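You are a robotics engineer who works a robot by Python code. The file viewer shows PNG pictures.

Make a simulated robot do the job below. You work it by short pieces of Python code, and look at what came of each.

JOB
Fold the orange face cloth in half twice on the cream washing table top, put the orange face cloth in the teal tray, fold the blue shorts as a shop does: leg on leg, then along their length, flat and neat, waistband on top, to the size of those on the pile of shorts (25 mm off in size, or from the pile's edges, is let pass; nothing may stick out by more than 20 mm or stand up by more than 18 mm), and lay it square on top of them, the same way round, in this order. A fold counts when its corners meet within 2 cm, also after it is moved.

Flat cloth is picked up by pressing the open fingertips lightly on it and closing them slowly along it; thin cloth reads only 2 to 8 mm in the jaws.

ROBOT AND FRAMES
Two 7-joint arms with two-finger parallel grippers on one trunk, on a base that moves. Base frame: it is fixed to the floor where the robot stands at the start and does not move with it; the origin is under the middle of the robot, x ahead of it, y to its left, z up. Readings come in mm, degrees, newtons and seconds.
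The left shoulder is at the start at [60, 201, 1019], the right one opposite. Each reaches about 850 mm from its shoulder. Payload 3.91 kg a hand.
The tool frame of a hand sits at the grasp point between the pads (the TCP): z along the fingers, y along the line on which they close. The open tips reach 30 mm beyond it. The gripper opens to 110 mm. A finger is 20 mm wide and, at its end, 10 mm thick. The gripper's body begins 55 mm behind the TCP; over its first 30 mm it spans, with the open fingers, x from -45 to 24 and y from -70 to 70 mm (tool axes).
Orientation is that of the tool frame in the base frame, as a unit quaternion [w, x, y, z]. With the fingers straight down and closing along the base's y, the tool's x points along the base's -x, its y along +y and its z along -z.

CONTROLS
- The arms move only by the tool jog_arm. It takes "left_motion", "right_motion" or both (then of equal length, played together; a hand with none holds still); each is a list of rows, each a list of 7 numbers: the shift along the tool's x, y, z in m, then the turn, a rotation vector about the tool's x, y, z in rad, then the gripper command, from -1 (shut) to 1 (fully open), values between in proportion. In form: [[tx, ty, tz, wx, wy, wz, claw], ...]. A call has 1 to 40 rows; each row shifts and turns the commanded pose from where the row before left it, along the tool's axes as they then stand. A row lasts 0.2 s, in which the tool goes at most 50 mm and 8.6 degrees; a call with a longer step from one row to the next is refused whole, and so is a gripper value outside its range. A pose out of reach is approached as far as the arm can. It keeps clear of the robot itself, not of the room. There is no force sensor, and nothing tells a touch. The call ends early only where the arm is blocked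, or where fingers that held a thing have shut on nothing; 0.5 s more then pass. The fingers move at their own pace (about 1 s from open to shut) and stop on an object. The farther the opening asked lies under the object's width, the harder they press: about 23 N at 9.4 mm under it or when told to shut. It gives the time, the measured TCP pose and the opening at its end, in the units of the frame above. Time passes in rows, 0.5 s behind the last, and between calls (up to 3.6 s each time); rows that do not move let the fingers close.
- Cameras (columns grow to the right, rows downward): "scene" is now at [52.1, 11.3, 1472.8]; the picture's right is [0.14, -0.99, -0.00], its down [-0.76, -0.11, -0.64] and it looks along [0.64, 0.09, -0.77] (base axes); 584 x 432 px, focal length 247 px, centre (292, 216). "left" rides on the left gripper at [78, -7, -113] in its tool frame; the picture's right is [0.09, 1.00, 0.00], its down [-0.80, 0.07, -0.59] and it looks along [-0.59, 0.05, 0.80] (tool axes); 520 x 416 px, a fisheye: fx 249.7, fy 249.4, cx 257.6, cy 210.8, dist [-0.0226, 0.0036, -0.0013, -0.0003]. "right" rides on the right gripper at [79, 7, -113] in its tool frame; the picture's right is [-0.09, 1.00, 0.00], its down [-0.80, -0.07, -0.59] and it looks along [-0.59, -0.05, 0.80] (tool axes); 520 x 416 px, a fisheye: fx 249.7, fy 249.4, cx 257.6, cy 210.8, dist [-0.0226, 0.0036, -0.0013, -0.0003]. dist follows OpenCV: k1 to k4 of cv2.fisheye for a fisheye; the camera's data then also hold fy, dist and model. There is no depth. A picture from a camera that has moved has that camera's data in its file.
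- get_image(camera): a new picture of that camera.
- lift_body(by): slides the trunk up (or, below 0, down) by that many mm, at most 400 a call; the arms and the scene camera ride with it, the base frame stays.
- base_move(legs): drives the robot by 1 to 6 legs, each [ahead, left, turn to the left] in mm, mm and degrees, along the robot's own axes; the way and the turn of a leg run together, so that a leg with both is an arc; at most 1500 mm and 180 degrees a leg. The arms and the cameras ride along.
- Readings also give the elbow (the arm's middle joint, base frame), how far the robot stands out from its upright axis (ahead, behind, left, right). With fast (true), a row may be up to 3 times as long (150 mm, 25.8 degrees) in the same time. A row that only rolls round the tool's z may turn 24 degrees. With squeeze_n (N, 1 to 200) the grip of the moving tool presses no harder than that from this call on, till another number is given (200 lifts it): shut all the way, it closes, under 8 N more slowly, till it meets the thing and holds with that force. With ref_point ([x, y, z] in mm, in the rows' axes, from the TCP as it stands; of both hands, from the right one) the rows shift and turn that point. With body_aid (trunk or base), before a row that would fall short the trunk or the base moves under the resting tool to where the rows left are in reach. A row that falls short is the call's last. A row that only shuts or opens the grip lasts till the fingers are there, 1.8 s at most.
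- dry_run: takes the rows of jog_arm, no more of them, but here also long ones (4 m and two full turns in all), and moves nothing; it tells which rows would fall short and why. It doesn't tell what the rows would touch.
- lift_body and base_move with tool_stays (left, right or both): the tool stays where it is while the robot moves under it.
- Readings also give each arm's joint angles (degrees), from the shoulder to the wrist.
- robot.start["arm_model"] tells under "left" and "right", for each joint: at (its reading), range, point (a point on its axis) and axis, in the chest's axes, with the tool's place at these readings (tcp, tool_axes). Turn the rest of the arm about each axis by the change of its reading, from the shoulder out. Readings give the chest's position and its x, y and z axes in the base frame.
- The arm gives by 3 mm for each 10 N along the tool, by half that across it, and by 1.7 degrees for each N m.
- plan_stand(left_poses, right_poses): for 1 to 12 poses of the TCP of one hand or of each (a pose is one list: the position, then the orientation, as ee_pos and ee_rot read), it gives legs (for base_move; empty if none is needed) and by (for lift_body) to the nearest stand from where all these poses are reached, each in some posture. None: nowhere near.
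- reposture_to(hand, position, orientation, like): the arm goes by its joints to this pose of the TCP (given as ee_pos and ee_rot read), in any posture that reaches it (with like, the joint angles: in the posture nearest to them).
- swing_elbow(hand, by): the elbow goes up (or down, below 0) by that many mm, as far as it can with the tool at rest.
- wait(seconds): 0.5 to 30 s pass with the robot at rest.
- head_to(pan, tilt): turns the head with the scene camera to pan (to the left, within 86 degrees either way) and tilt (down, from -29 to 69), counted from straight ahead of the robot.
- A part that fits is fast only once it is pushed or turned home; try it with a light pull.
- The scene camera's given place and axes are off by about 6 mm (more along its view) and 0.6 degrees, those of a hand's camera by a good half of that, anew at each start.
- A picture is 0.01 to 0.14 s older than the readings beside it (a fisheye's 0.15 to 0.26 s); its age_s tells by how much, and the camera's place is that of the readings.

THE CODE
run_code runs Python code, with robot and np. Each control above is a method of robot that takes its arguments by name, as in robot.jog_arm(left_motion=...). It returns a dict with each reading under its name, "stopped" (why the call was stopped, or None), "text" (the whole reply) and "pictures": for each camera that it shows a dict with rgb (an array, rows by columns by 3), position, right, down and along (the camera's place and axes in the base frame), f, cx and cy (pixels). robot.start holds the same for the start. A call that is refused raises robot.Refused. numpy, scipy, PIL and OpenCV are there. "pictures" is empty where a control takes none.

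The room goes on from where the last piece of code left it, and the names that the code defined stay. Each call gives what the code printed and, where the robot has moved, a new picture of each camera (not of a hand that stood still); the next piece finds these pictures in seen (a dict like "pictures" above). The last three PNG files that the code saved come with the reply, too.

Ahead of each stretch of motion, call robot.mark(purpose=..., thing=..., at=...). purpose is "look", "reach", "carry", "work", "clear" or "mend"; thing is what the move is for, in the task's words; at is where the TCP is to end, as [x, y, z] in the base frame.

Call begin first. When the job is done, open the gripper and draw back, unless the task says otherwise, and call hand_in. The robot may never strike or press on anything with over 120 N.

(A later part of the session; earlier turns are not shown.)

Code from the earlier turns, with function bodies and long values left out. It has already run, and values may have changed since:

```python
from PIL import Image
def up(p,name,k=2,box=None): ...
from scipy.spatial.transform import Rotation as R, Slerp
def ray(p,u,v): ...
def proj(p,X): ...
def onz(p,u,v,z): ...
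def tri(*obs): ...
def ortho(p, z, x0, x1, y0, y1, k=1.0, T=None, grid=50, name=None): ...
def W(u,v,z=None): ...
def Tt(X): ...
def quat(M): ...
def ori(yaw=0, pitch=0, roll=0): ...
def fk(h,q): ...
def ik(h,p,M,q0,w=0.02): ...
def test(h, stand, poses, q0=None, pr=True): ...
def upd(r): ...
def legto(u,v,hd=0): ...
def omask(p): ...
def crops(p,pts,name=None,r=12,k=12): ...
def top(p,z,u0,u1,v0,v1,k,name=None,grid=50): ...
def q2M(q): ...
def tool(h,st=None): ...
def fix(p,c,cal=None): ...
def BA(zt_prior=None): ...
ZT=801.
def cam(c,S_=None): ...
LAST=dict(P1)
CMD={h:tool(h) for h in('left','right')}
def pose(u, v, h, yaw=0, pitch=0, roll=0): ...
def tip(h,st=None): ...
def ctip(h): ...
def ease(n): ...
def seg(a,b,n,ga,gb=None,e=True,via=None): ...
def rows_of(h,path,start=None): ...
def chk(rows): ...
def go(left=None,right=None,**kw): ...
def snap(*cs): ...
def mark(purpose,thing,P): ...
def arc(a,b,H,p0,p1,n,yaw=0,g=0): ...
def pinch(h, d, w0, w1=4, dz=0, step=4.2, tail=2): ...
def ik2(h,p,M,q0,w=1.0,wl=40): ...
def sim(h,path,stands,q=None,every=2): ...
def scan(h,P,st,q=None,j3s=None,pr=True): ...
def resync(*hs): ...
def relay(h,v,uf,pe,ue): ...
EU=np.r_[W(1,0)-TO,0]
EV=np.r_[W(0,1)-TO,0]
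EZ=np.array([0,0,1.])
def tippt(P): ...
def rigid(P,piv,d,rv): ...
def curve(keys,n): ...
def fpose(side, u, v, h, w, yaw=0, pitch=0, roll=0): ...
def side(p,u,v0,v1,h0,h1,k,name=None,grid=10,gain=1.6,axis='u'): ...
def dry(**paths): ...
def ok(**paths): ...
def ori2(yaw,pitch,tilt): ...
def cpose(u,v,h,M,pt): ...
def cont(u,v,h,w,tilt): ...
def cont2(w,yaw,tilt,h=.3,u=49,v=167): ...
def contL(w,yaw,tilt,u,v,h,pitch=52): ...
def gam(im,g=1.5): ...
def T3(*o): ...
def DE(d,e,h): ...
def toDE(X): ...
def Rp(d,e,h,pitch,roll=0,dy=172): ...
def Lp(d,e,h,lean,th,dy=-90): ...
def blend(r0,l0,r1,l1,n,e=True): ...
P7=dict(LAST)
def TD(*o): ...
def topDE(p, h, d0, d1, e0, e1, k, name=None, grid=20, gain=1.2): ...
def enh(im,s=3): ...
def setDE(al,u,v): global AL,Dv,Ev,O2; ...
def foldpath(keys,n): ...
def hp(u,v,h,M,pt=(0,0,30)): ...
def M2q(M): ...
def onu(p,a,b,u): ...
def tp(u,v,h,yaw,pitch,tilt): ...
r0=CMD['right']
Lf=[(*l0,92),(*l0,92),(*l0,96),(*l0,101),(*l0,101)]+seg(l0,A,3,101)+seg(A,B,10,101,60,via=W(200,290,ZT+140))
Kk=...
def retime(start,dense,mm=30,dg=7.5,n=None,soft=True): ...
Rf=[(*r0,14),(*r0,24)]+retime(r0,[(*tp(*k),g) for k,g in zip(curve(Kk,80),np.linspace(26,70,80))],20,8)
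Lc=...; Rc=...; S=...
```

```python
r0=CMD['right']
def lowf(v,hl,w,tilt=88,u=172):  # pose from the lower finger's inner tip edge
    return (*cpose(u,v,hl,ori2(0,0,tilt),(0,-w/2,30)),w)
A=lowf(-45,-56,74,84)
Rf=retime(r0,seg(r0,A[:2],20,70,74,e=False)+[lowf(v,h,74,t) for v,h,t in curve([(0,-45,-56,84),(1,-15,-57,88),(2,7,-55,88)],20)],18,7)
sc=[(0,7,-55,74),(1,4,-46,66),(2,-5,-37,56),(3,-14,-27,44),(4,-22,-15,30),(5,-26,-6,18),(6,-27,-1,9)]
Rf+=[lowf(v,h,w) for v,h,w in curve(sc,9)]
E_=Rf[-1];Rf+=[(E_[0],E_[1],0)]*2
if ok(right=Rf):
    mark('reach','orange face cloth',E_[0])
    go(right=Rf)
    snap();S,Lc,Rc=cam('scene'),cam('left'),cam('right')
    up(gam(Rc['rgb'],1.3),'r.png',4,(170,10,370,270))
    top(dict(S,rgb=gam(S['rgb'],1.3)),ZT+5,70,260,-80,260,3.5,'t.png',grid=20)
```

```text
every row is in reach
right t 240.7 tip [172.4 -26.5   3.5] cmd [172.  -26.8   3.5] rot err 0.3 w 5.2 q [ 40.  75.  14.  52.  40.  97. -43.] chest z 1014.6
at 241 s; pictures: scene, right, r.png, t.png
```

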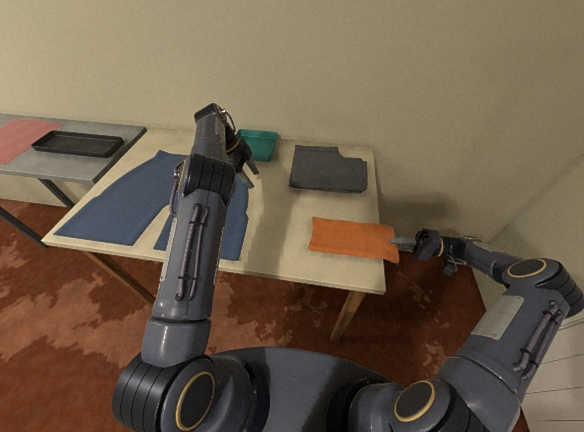

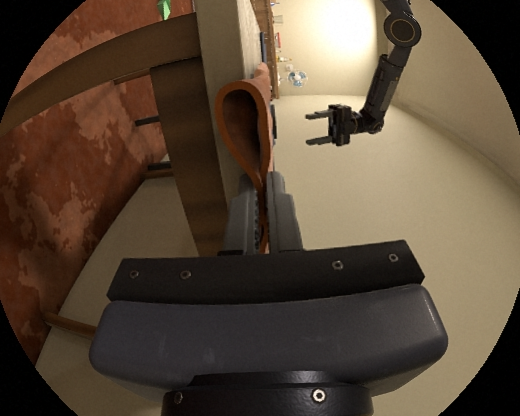

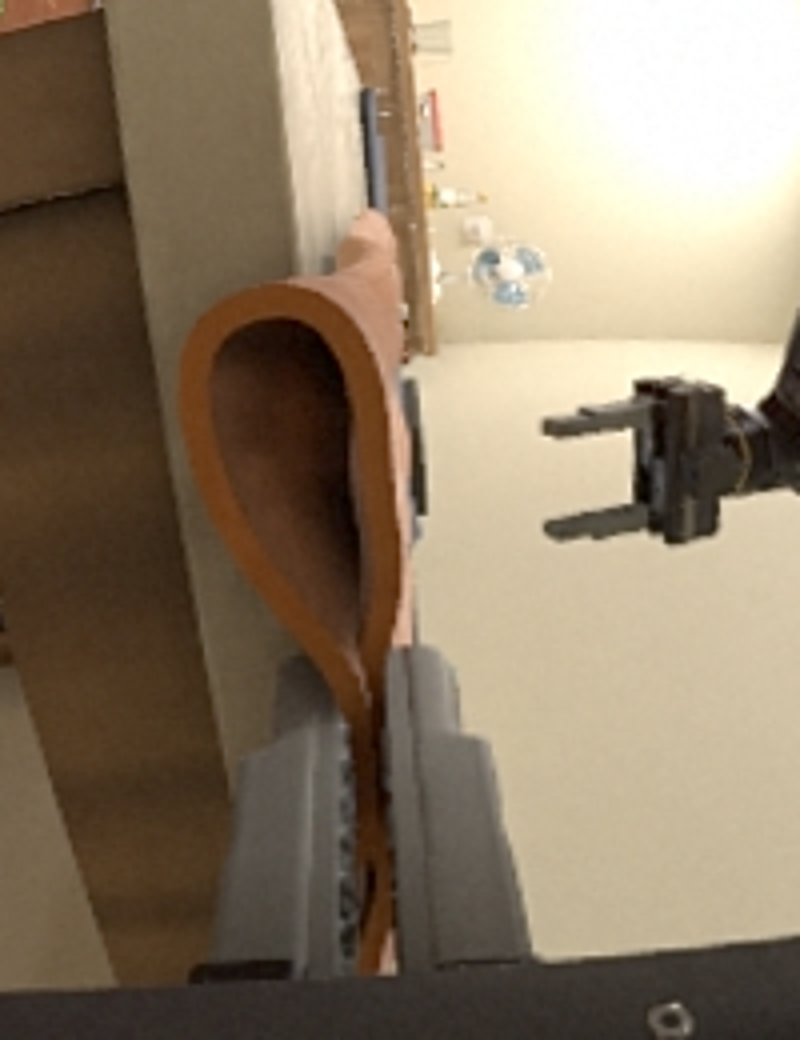

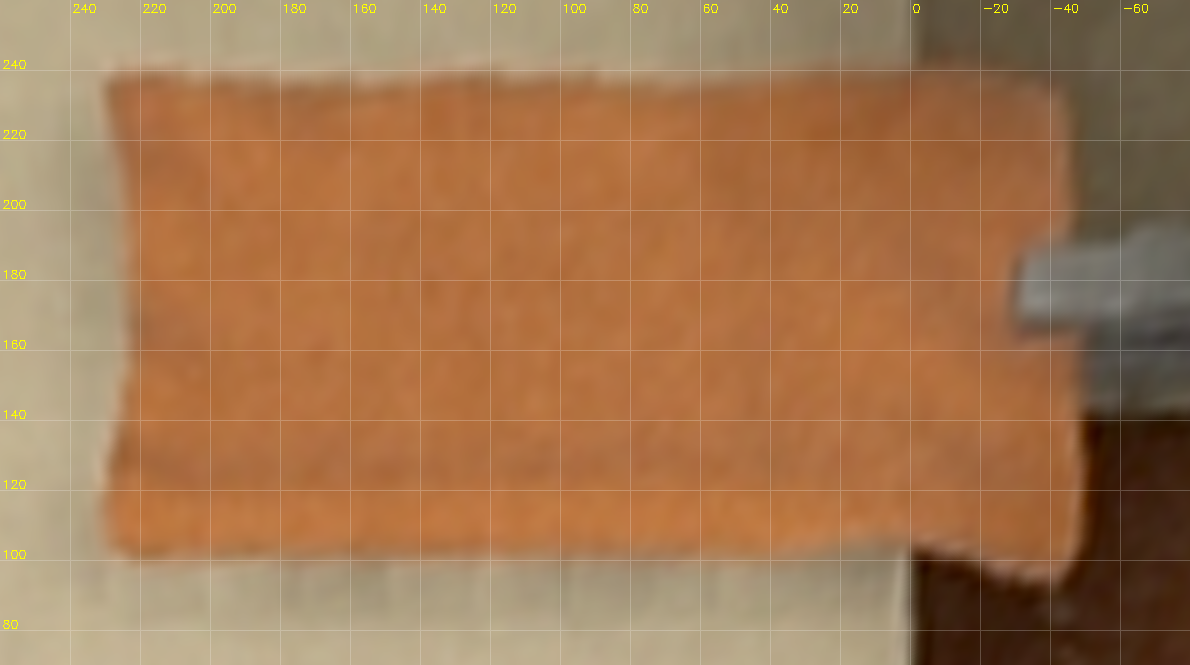

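```python
r0=CMD['right']
Kk=[(0,172,-26.8,3.5,0,0,88),(1,172,-12,30,0,0,62),(2,172,30,68,0,0,28),(3,172,92,96,0,0,-2),(4,171,150,76,0,0,-28),(5,171,192,40,0,0,-41),(5.4,171,200,30,0,0,-43)]
Rf=retime(r0,[(*tp(*k),0) for k in curve(Kk,120)],20,6.5)
print(chk(rows_of('right',Rf)))
if ok(right=Rf):
    mark('work','orange face cloth',tp(171,207,17,0,0,-45))
    go(right=Rf)
    snap();S,Lc,Rc=cam('scene'),cam('left'),cam('right')
    up(gam(Rc['rgb'],1.3),'r.png',3,(100,10,450,270))
    up(gam(Lc['rgb'],1.2),'l.png',5,(80,130,280,270))
    up(gam(S['rgb'],1.3),'s.png',6,(260,170,410,290))
```

```text
(23, np.float64(19.9), np.float64(6.5))
every row is in reach
right t 246.4 tip [171.6 199.7  30.1] cmd [171. 200.  30.] rot err 0.1 w 5.0 q [-46.  82. -29.  50. -22.  89.  39.] chest z 1018.0
at 246 s; pictures: scene, right, r.png, l.png, s.png
```

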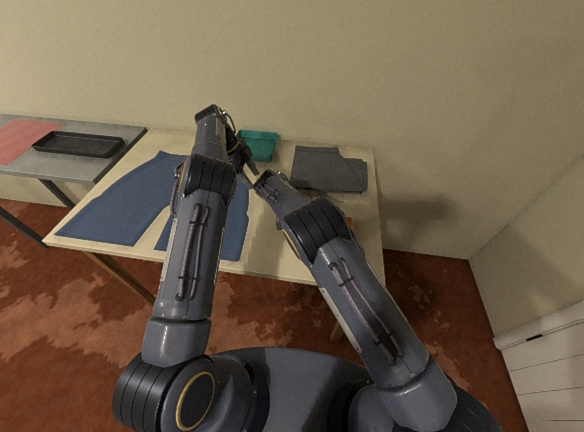

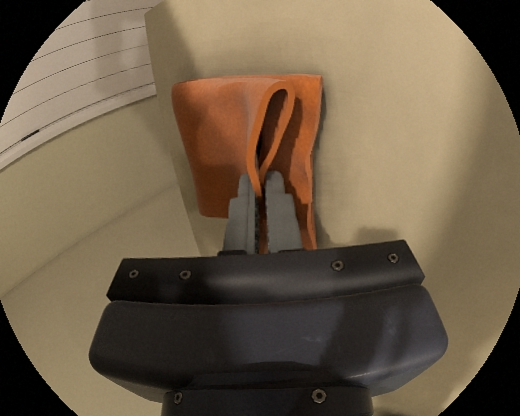

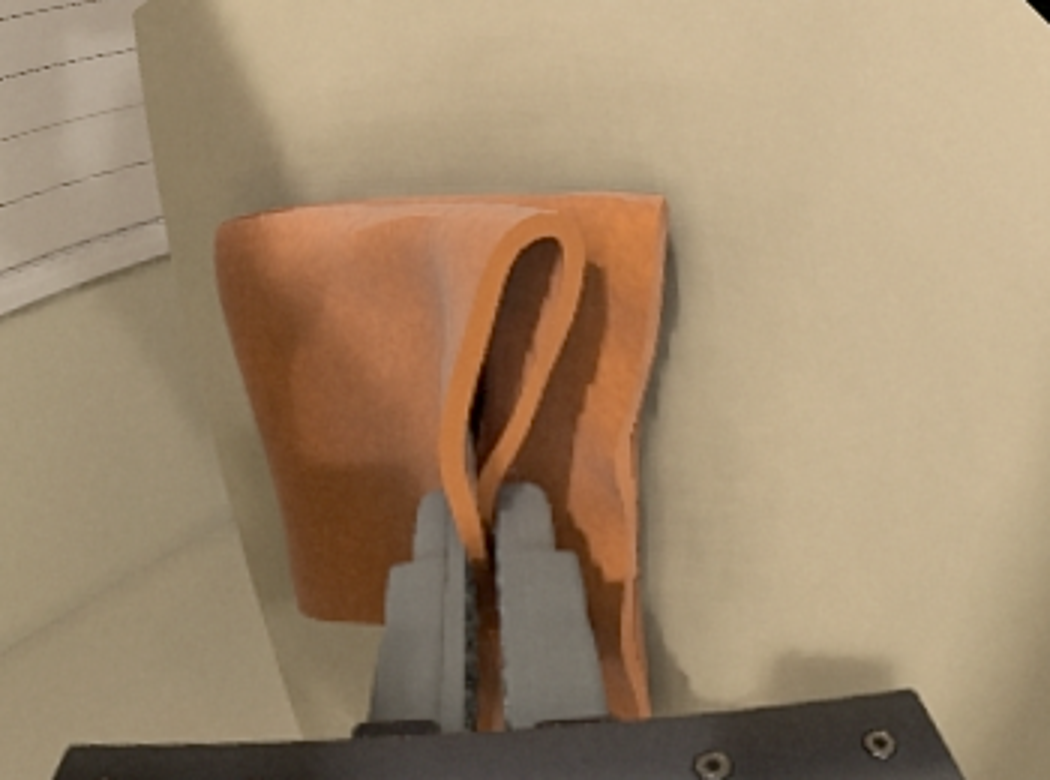

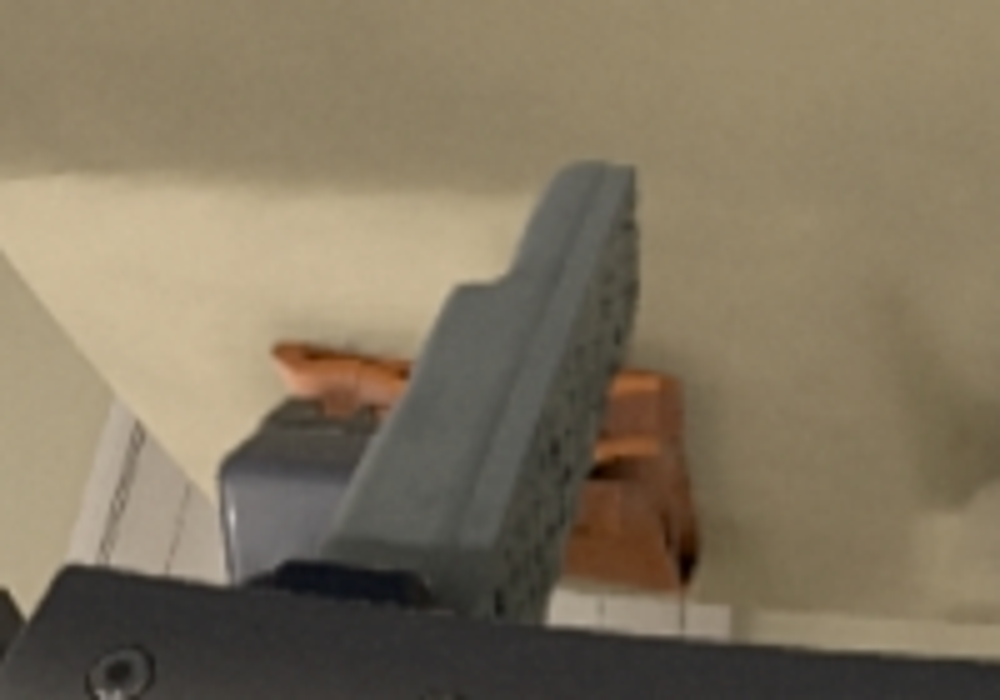

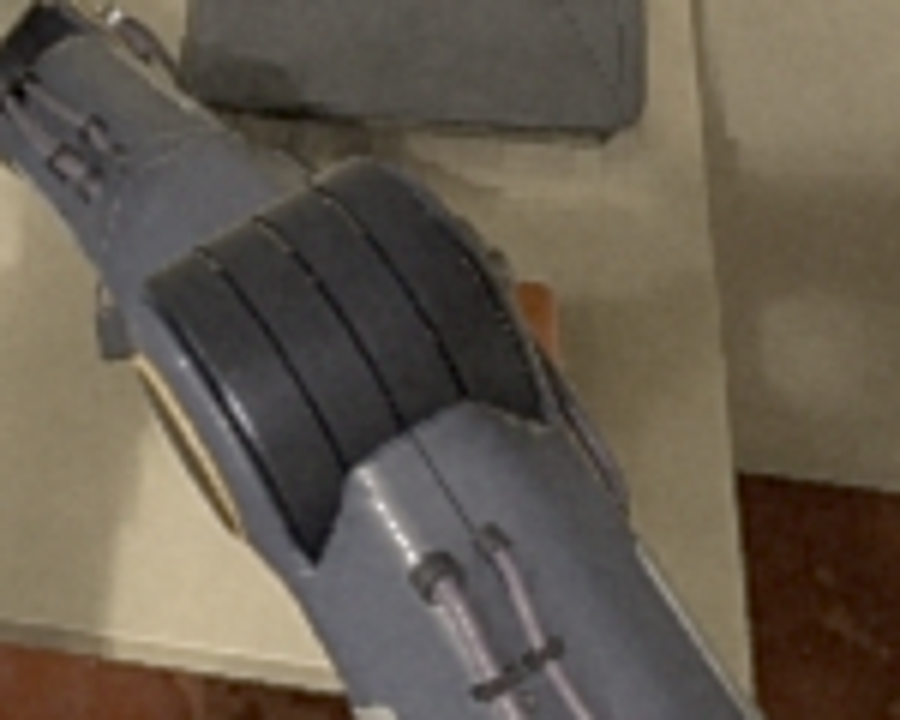

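```python
def tz(p,a,b,h): return (Tt(onz(p,a,b,ZT+h))-[0,0,ZT]).round(1)
print('low tube',tz(Rc,321.7,75,8),'top tube',[tz(Rc,286,82,h) for h in(25,30,35,40)])
print('top tube tri',T3((Rc,286,82),(Lc,80+292/5,130+388/5)))
print('low corner',tz(Lc,216.4,205.6,3),tz(Lc,212,205,6),'top corner',[tz(Lc,213.5,218,h) for h in(25,30,35,40)])
print('crease',tz(Rc,172.5,88,8),tz(Rc,200,214,10))
up(gam(Lc['rgb'],1.4),'l.png',14,(185,195,235,255))
```

```text
low tube [100.8 231.7   8. ] top tube [array([103.9, 219.7,  25. ]), array([103.2, 223.5,  30. ]), array([102.4, 227.3,  35. ]), array([101.7, 231.1,  40. ])]
top tube tri (array([104.2, 211. ,   9.8]), [2.9, 2.9])
low corner [239.1 230.    3. ] [233.1 236.3   6. ] top corner [array([237.4, 230.9,  25. ]), array([238.8, 241.2,  30. ]), array([240.3, 251.5,  35. ]), array([241.7, 261.8,  40. ])]
crease [109.5  63.3   8. ] [269.9  63.3  10. ]
at 246 s; pictures: l.png
```

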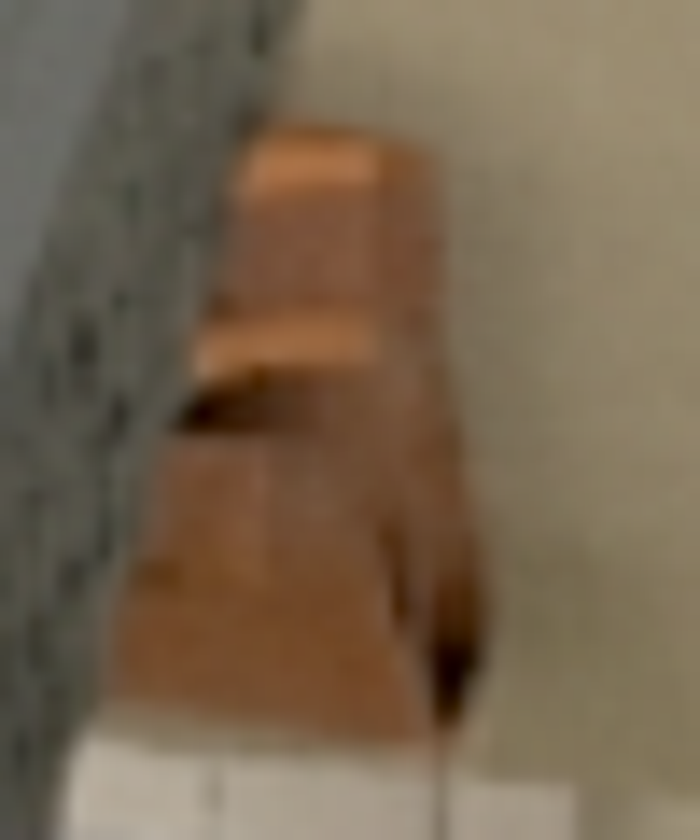

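```python
r0=CMD['right'];F=tp(171.5,208,17,0,0,-45)
def upf(w,d=(0,0,0)): return (F[0]-F[1][:,1]*(w-5)/2+d[0]*EU+d[1]*EV+d[2]*EZ,F[1],w)
Rf=seg(r0,F,4,0)+[(*F,0),upf(14),upf(24),upf(24,(0,8,0)),upf(24,(0,20,2)),upf(24,(0,34,8))]
Rf+=seg(Rf[-1][:2],tp(175,245,65,0,0,-25),4,24,30)
if ok(right=Rf):
    go(right=Rf)
    snap();S,Lc,Rc=cam('scene'),cam('left'),cam('right')
    up(gam(Rc['rgb'],1.3),'r.png',3,(100,10,450,270))
    up(gam(Lc['rgb'],1.2),'l.png',5,(80,130,280,270))
    top(dict(Rc,rgb=gam(Rc['rgb'],1.3)),ZT+10,80,260,60,260,4,'t.png',grid=20)
```

```text
every row is in reach
right t 249.7 tip [175.  245.2  65.8] cmd [175. 245.  65.] rot err 0.3 w 29.0 q [-44.  73. -23.  51. -15.  84.  37.] chest z 1018.0
at 250 s; pictures: scene, right, r.png, l.png, t.png
```

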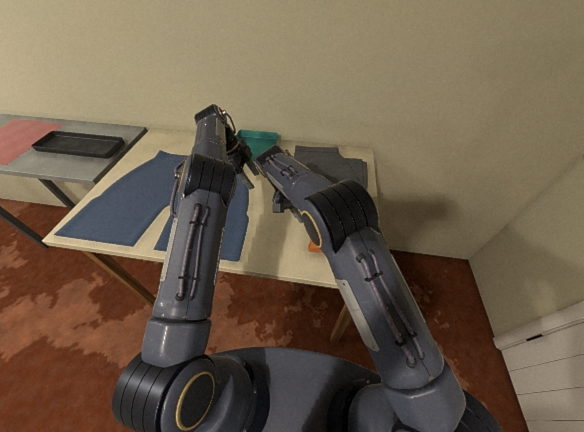

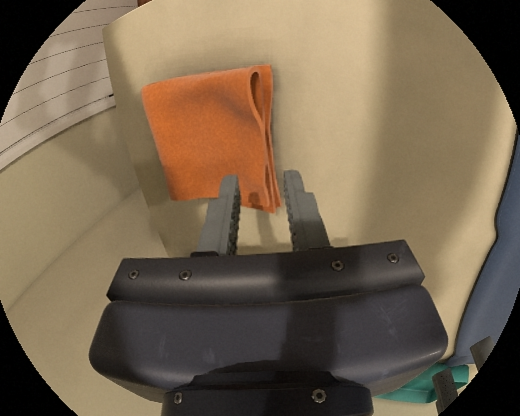

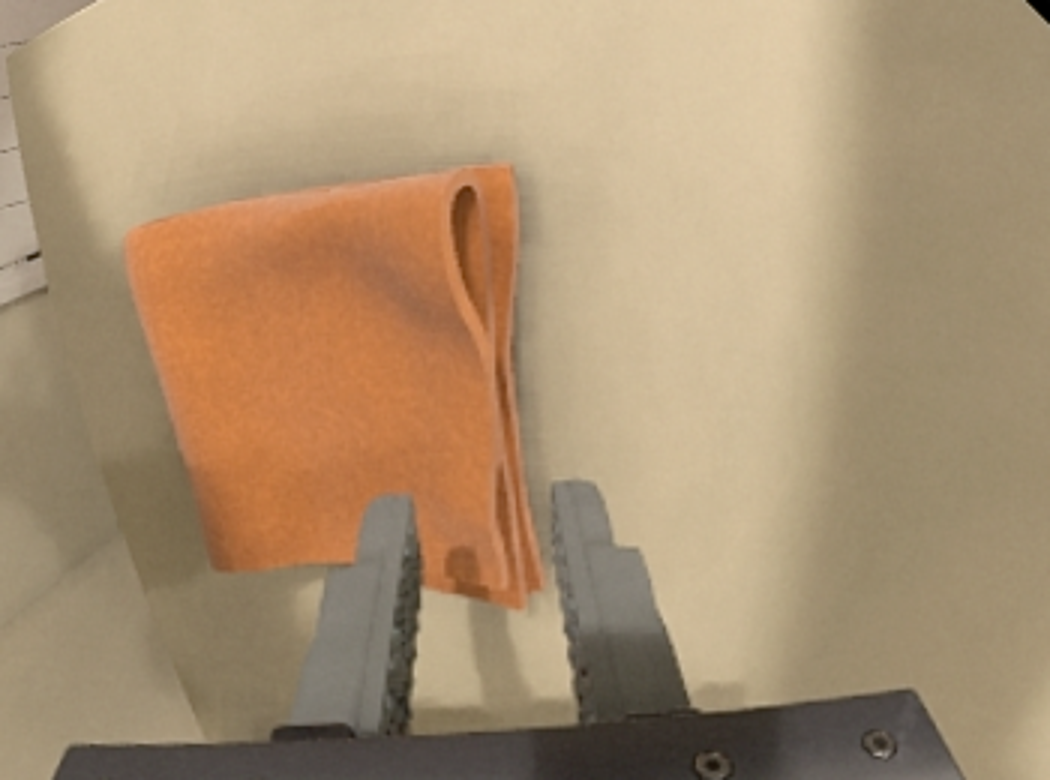

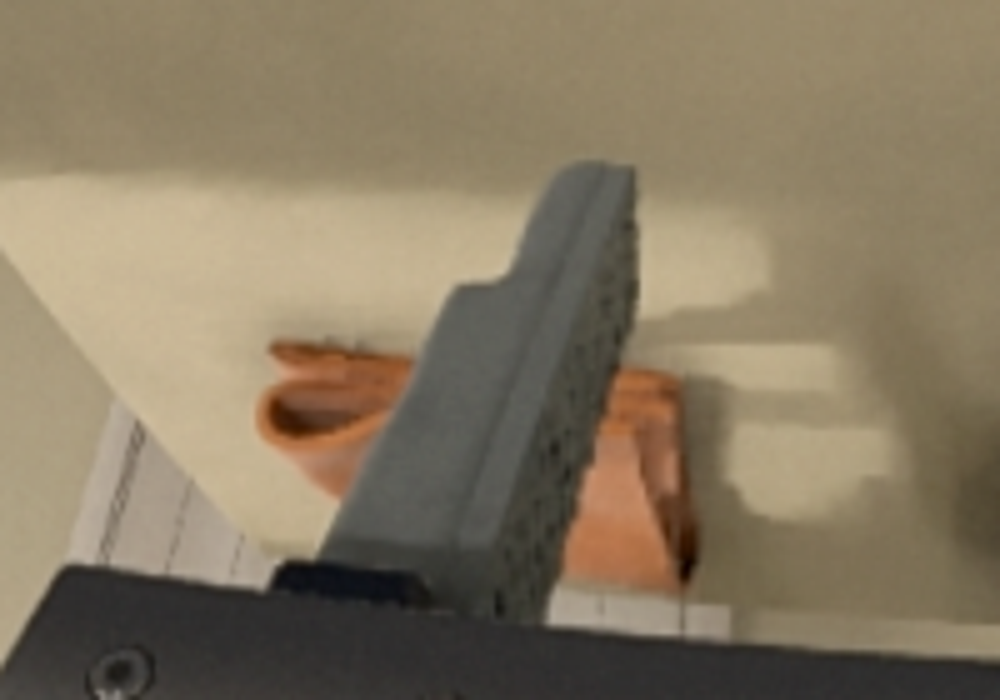

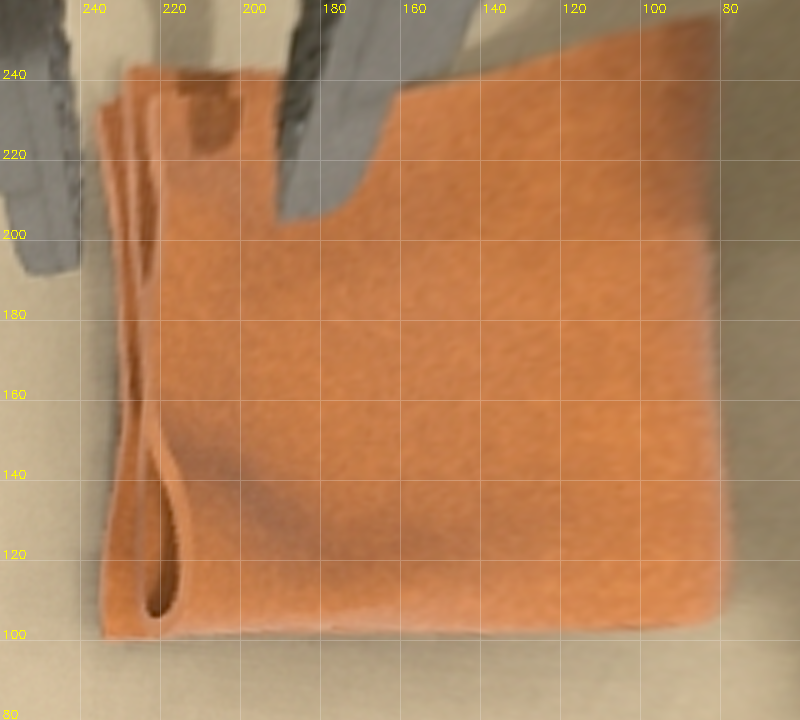

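```python
P11=dict(LAST)
print('L4',T3((Rc,268.3,206),(Lc,207,215.6)),'L3',T3((Rc,275,213.3),(Lc,214,210)),'L2',T3((Rc,280.7,207),(Lc,212,205)))
print('tube top',T3((Rc,255,66),(Lc,131.5,213)),'tube low',T3((Rc,271,65),(Lc,134,200)))
r0=CMD['right'];l0=CMD['left']
Kk=[(0,175,245,65,0,0,-25),(1,172,120,115,0,0,5),(2,168,-30,85,0,0,48),(3,165,-85,5,0,0,82)]
Rf=retime(r0,[(*tp(*k),g) for k,g in zip(curve(Kk,90),np.linspace(30,62,90))],35,7.5)
B=pose(170,160,42,-65,0);C=pose(170,160,8.3,-65,0)
Lf=[(*l0,60)]*4+seg(l0,B,11,60,92,via=W(190,230,ZT+130))+seg(B,C,4,92)
if ok(left=Lf,right=Rf):
    mark('reach','orange face cloth',C)
    go(left=Lf,right=Rf)
    snap();S,Lc,Rc=cam('scene'),cam('left'),cam('right')
    up(gam(Lc['rgb'],1.2),'l.png',3,(80,10,440,270))
    up(gam(Rc['rgb'],1.3),'r.png',4,(180,30,400,270))
```

```text
L4 (array([226.7, 227.1,  20.3]), [0.5, 0.5]) L3 (array([237.8, 231.6,  13.5]), [2.0, 2.0]) L2 (array([234.1, 235.1,   6.8]), [1.8, 1.8])
tube top (array([100.1, 228.7,  26.7]), [0.5, 0.5]) tube low (array([100.5, 232.6,   5.2]), [0.1, 0.1])
every row is in reach
left t 254.5 tip [170.  159.4  12.7] cmd [170.  160.    8.3] rot err 0.4 w 90.5 q [ -56.   81.  -63.   68. -132.  -68.  117.] chest z 1018.1
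right t 254.5 tip [165.3 -85.4   4.2] cmd [165. -85.   5.] rot err 0.2 w 61.0 q [ 42.  74.   9.  45.  38. 102. -42.] chest z 1018.1
at 255 s; pictures: scene, right, left, l.png, r.png
```

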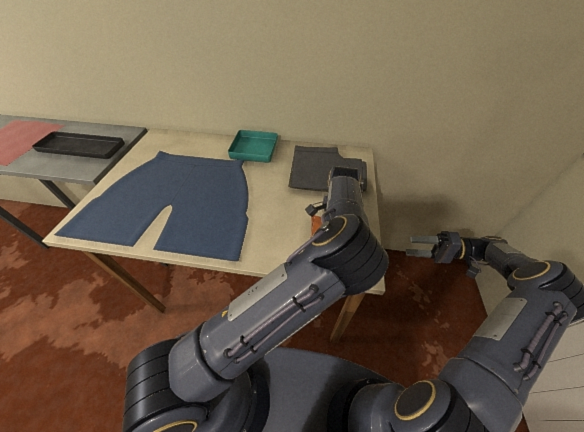

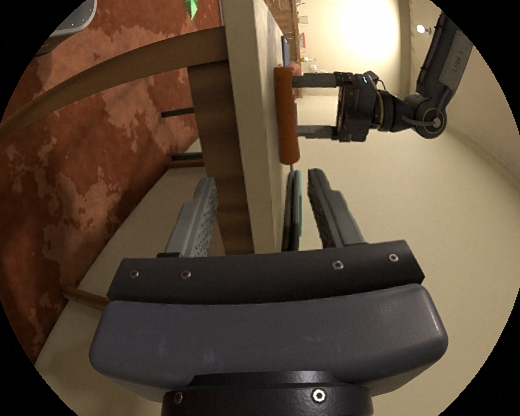

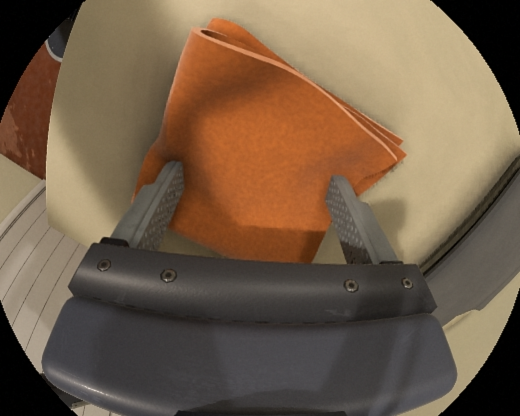

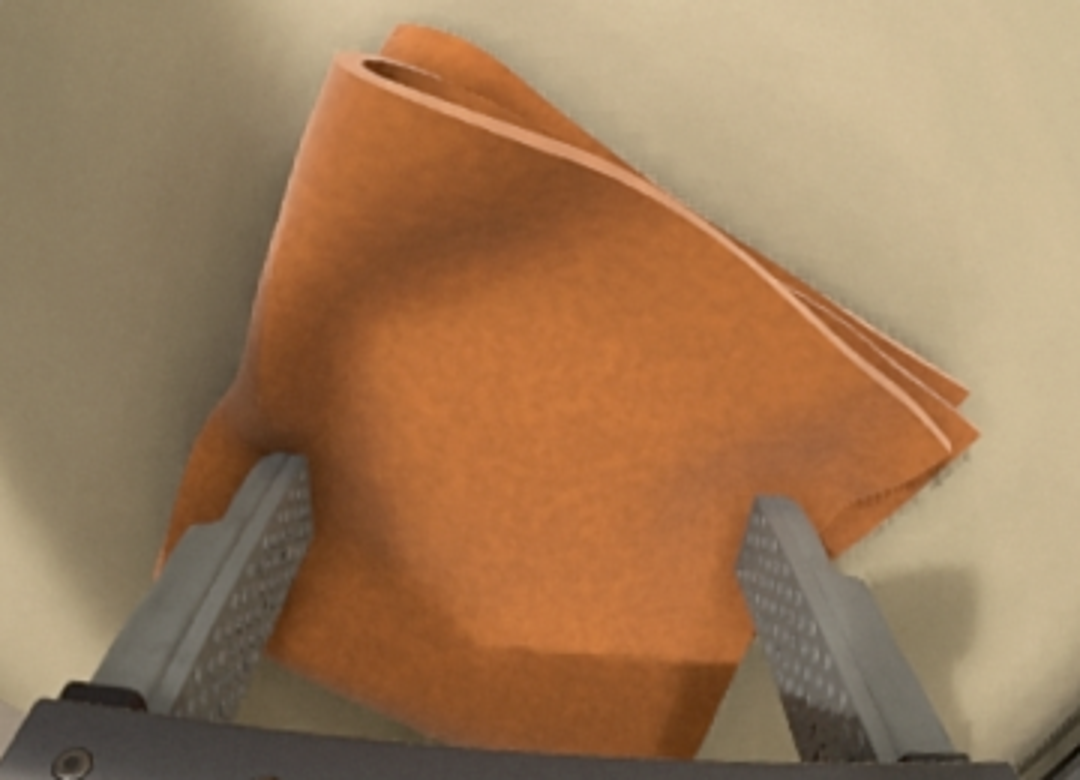

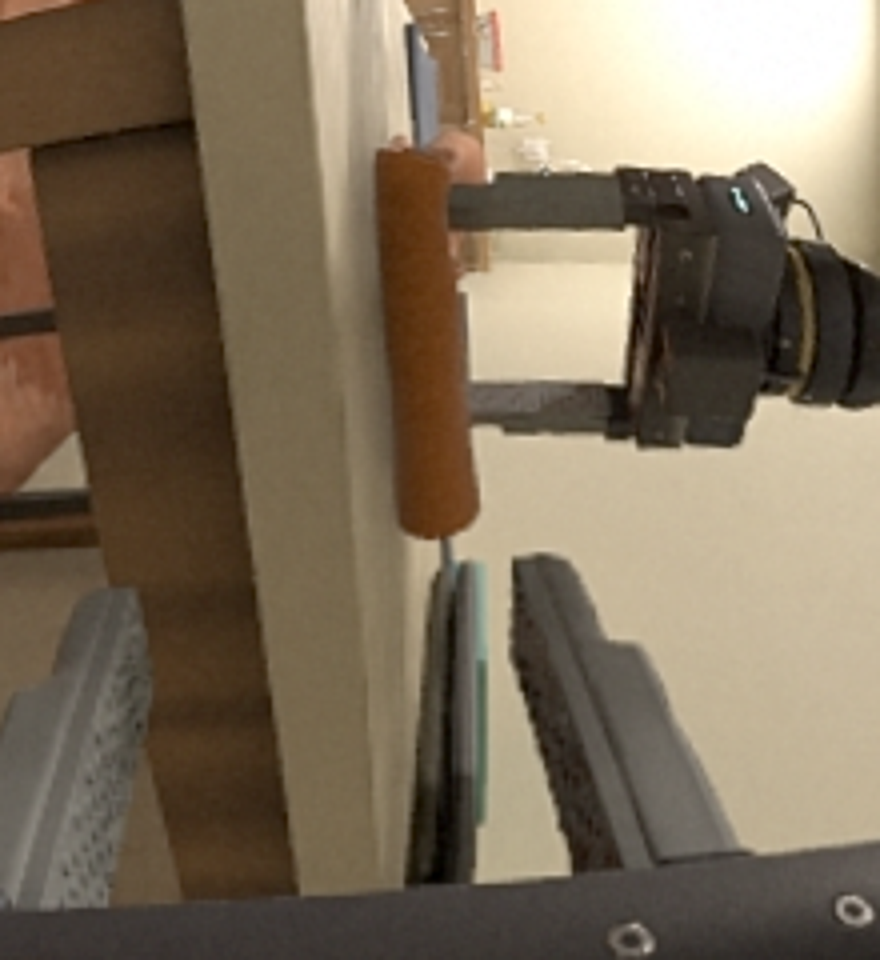

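```python
l0=CMD['left']
Kk=[(0,170,160,9.5,-65),(1,170,138,9.8,-125),(2,170,105,9.8,-195),(3,170,66,9.8,-238),(3.6,170,35,9.8,-245)]
Lf=retime(l0,[(*pose(u,v,h,y),92) for u,v,h,y in curve(Kk,120)],14,8.3)
print(chk(rows_of('left',Lf)))
if ok(left=Lf):
    mark('carry','orange face cloth',Lf[-1][0])
    go(left=Lf)
    snap();S,Lc,Rc=cam('scene'),cam('left'),cam('right')
    up(gam(Lc['rgb'],1.2),'l.png',3,(80,10,440,270))
    up(gam(Rc['rgb'],1.3),'r.png',4,(180,10,400,270))
```

```text
(25, np.float64(13.6), np.float64(8.0))
every row is in reach
left t 259.8 tip [170.8  35.6  13.3] cmd [170.   35.    9.8] rot err 0.5 w 90.2 q [ -53.   87.  -52.   41. -142.  -76.  -40.] chest z 1018.0
at 260 s; pictures: scene, left, l.png, r.png
```

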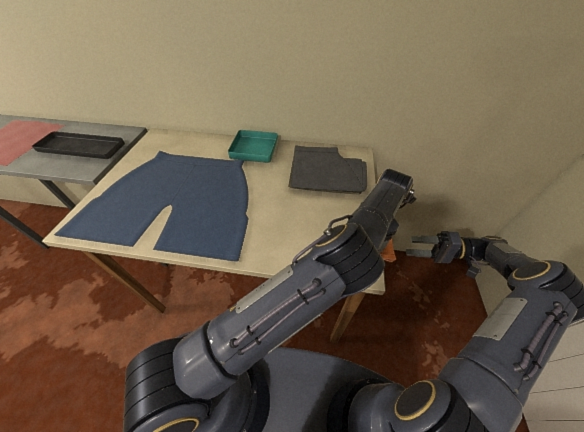

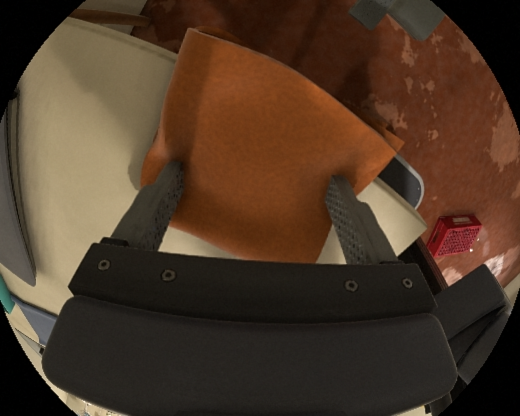

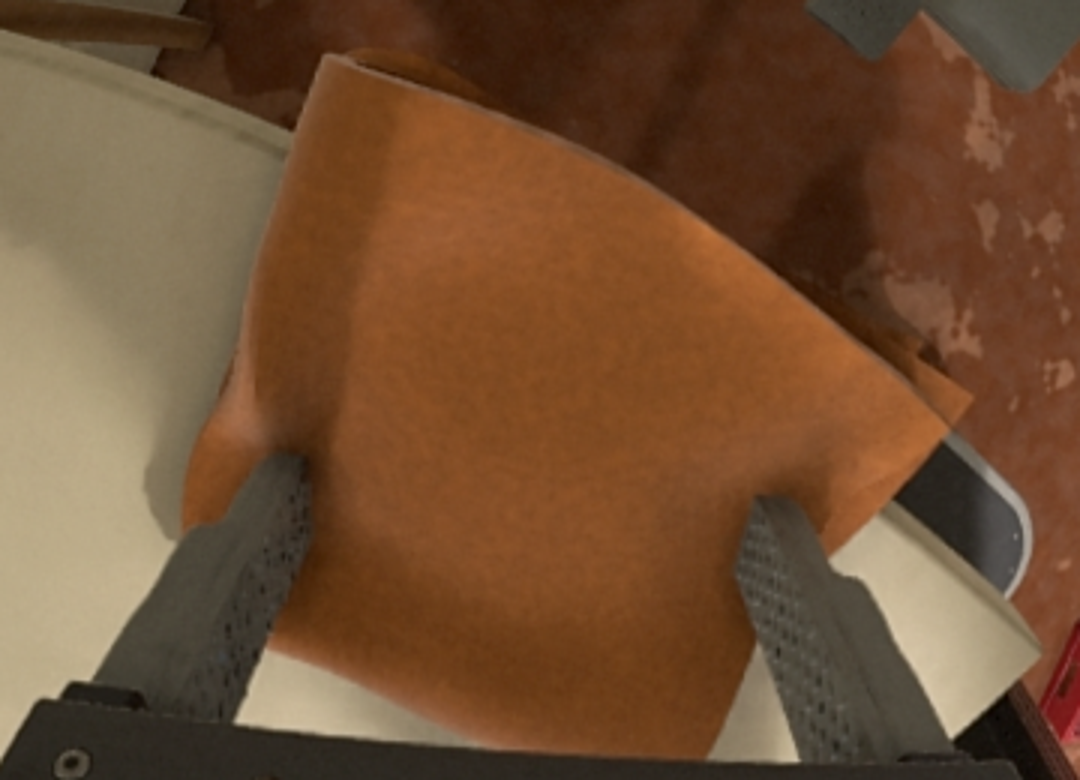

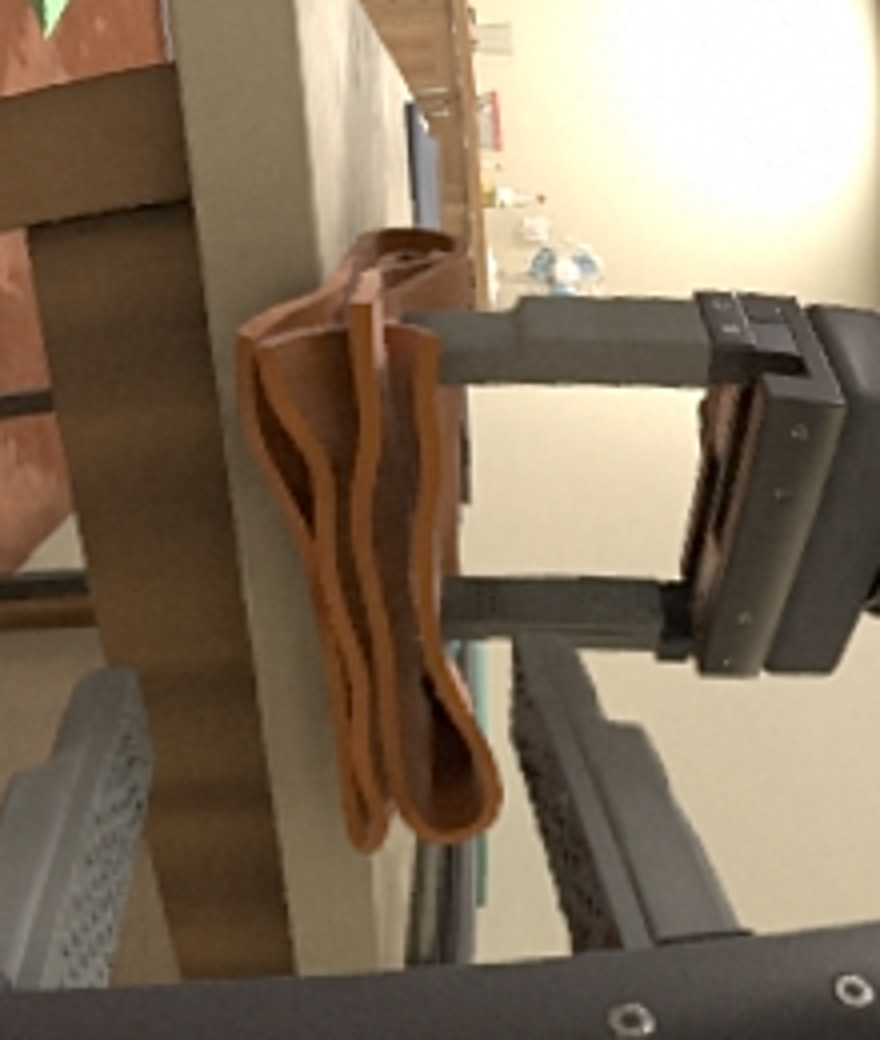

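```python
r0=CMD['right'];l0=CMD['left']
A=lowf(-6,-21,62,86,u=163)
Rf=seg(r0,A[:2],6,62)+[lowf(-6,h,w,86,u=163) for h,w in((-16,52),(-11,42),(-6,31),(-2,20),(0,12))]
E_=Rf[-1];Rf+=[(E_[0],E_[1],0)]*2
if ok(right=Rf):
    mark('reach','orange face cloth',E_[0])
    go(right=Rf)
    snap('right');Rc=cam('right');up(gam(Rc['rgb'],1.4),'r0.png',4,(180,10,400,270))
    A=pose(170,38,45,-245,0);B=pose(170,330,150,-200,0)
    Lf=seg(l0,A,3,92)+seg(A,B,10,92,60,via=W(170,60,ZT+200))
    mark('clear','orange face cloth',B)
    if ok(left=Lf): go(left=Lf)
    snap();S,Lc,Rc=cam('scene'),cam('left'),cam('right')
    up(gam(Rc['rgb'],1.4),'r.png',4,(180,10,400,270))
    top(dict(S,rgb=gam(S['rgb'],1.3)),ZT+8,70,260,-80,140,3.5,'t.png',grid=20)
```

```text
every row is in reach
right t 264.0 tip [163.3  -5.2   6.4] cmd [163.   -5.6   6. ] rot err 0.2 w 10.2 q [ 38.  72.  11.  60.  42.  92. -46.] chest z 1017.0
every row is in reach
left t 267.1 tip [169.4 330.  151.1] cmd [170. 330. 150.] rot err 0.2 w 59.5 q [ -51.   58.  -70.   76. -146.  -76.  -33.] chest z 1016.9
at 267 s; pictures: scene, right, left, r0.png, r.png, t.png
```

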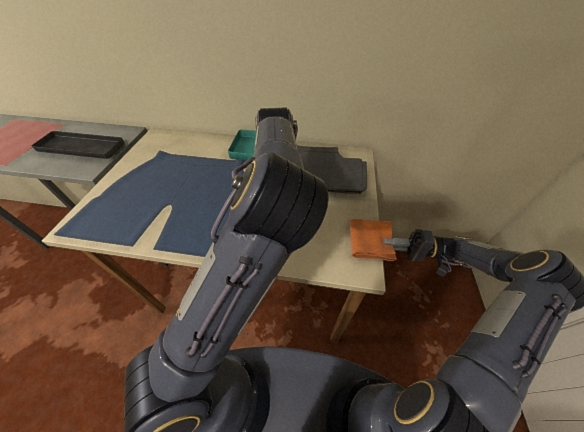

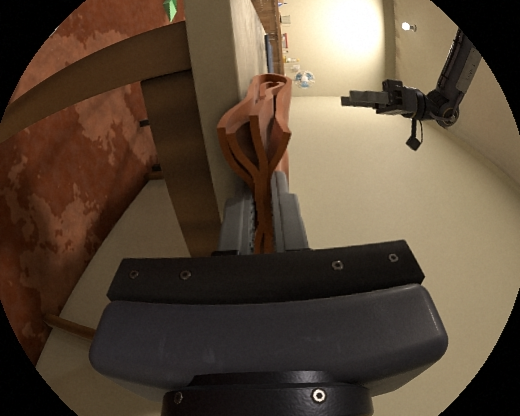

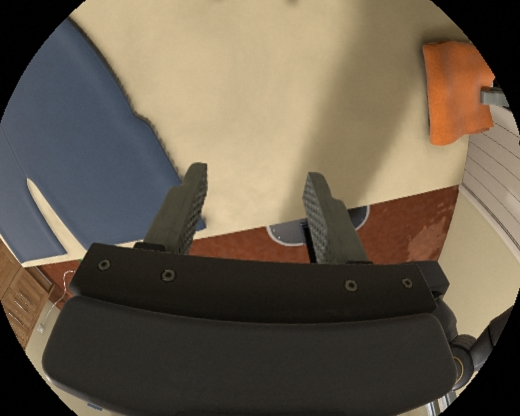

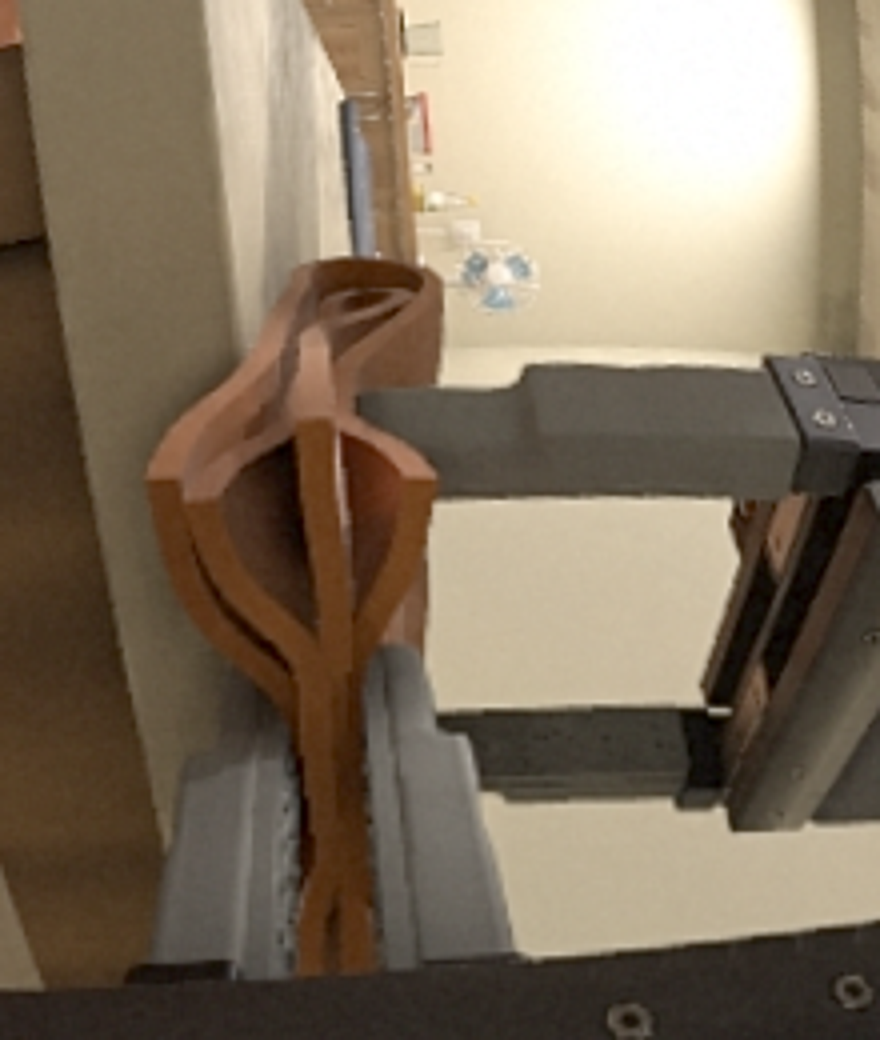

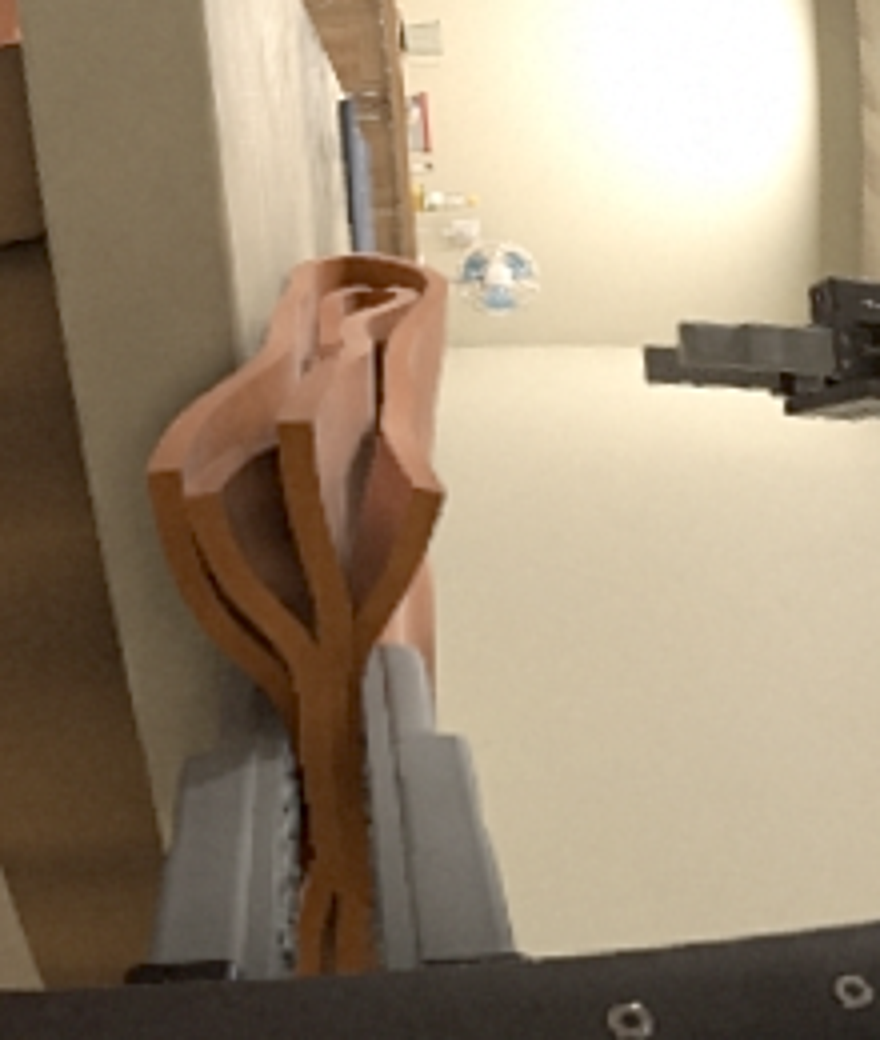

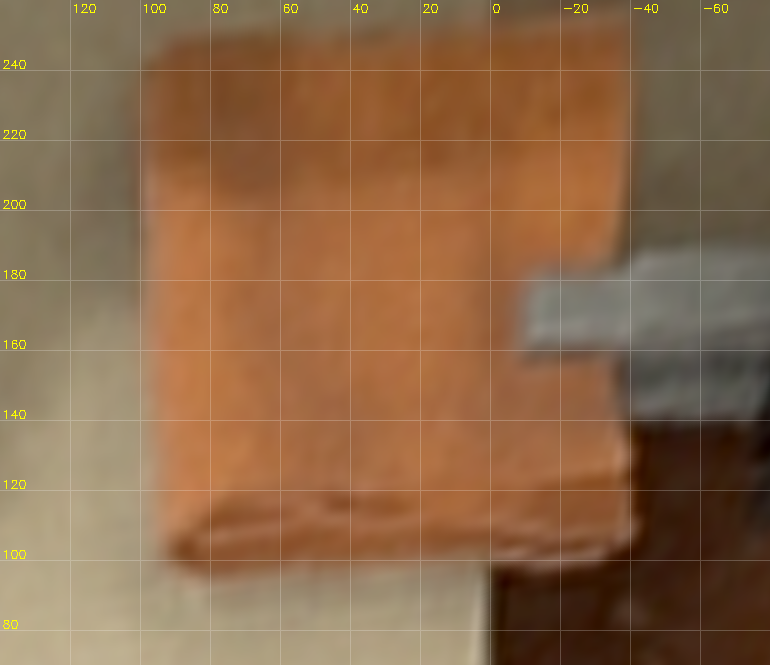

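```python
ims=[top(dict(c,rgb=gam(c['rgb'],1.3)),ZT+40,490,720,410,650,2.2,grid=20) for c in(cam('scene',P7),cam('right',P7),cam('left',P7))]
Image.fromarray(np.hstack(ims)).save('t.png')
top(dict(cam('scene',P7),rgb=gam(P7['scene']['rgb'],1.8)),0,-600,500,0,1600,.6,'f.png',grid=100)
top(dict(cam('right',P7),rgb=gam(P7['right']['rgb'],1.8)),0,-800,500,0,1800,.55,'f2.png',grid=100)
```

```text
at 267 s; pictures: t.png, f.png, f2.png
```

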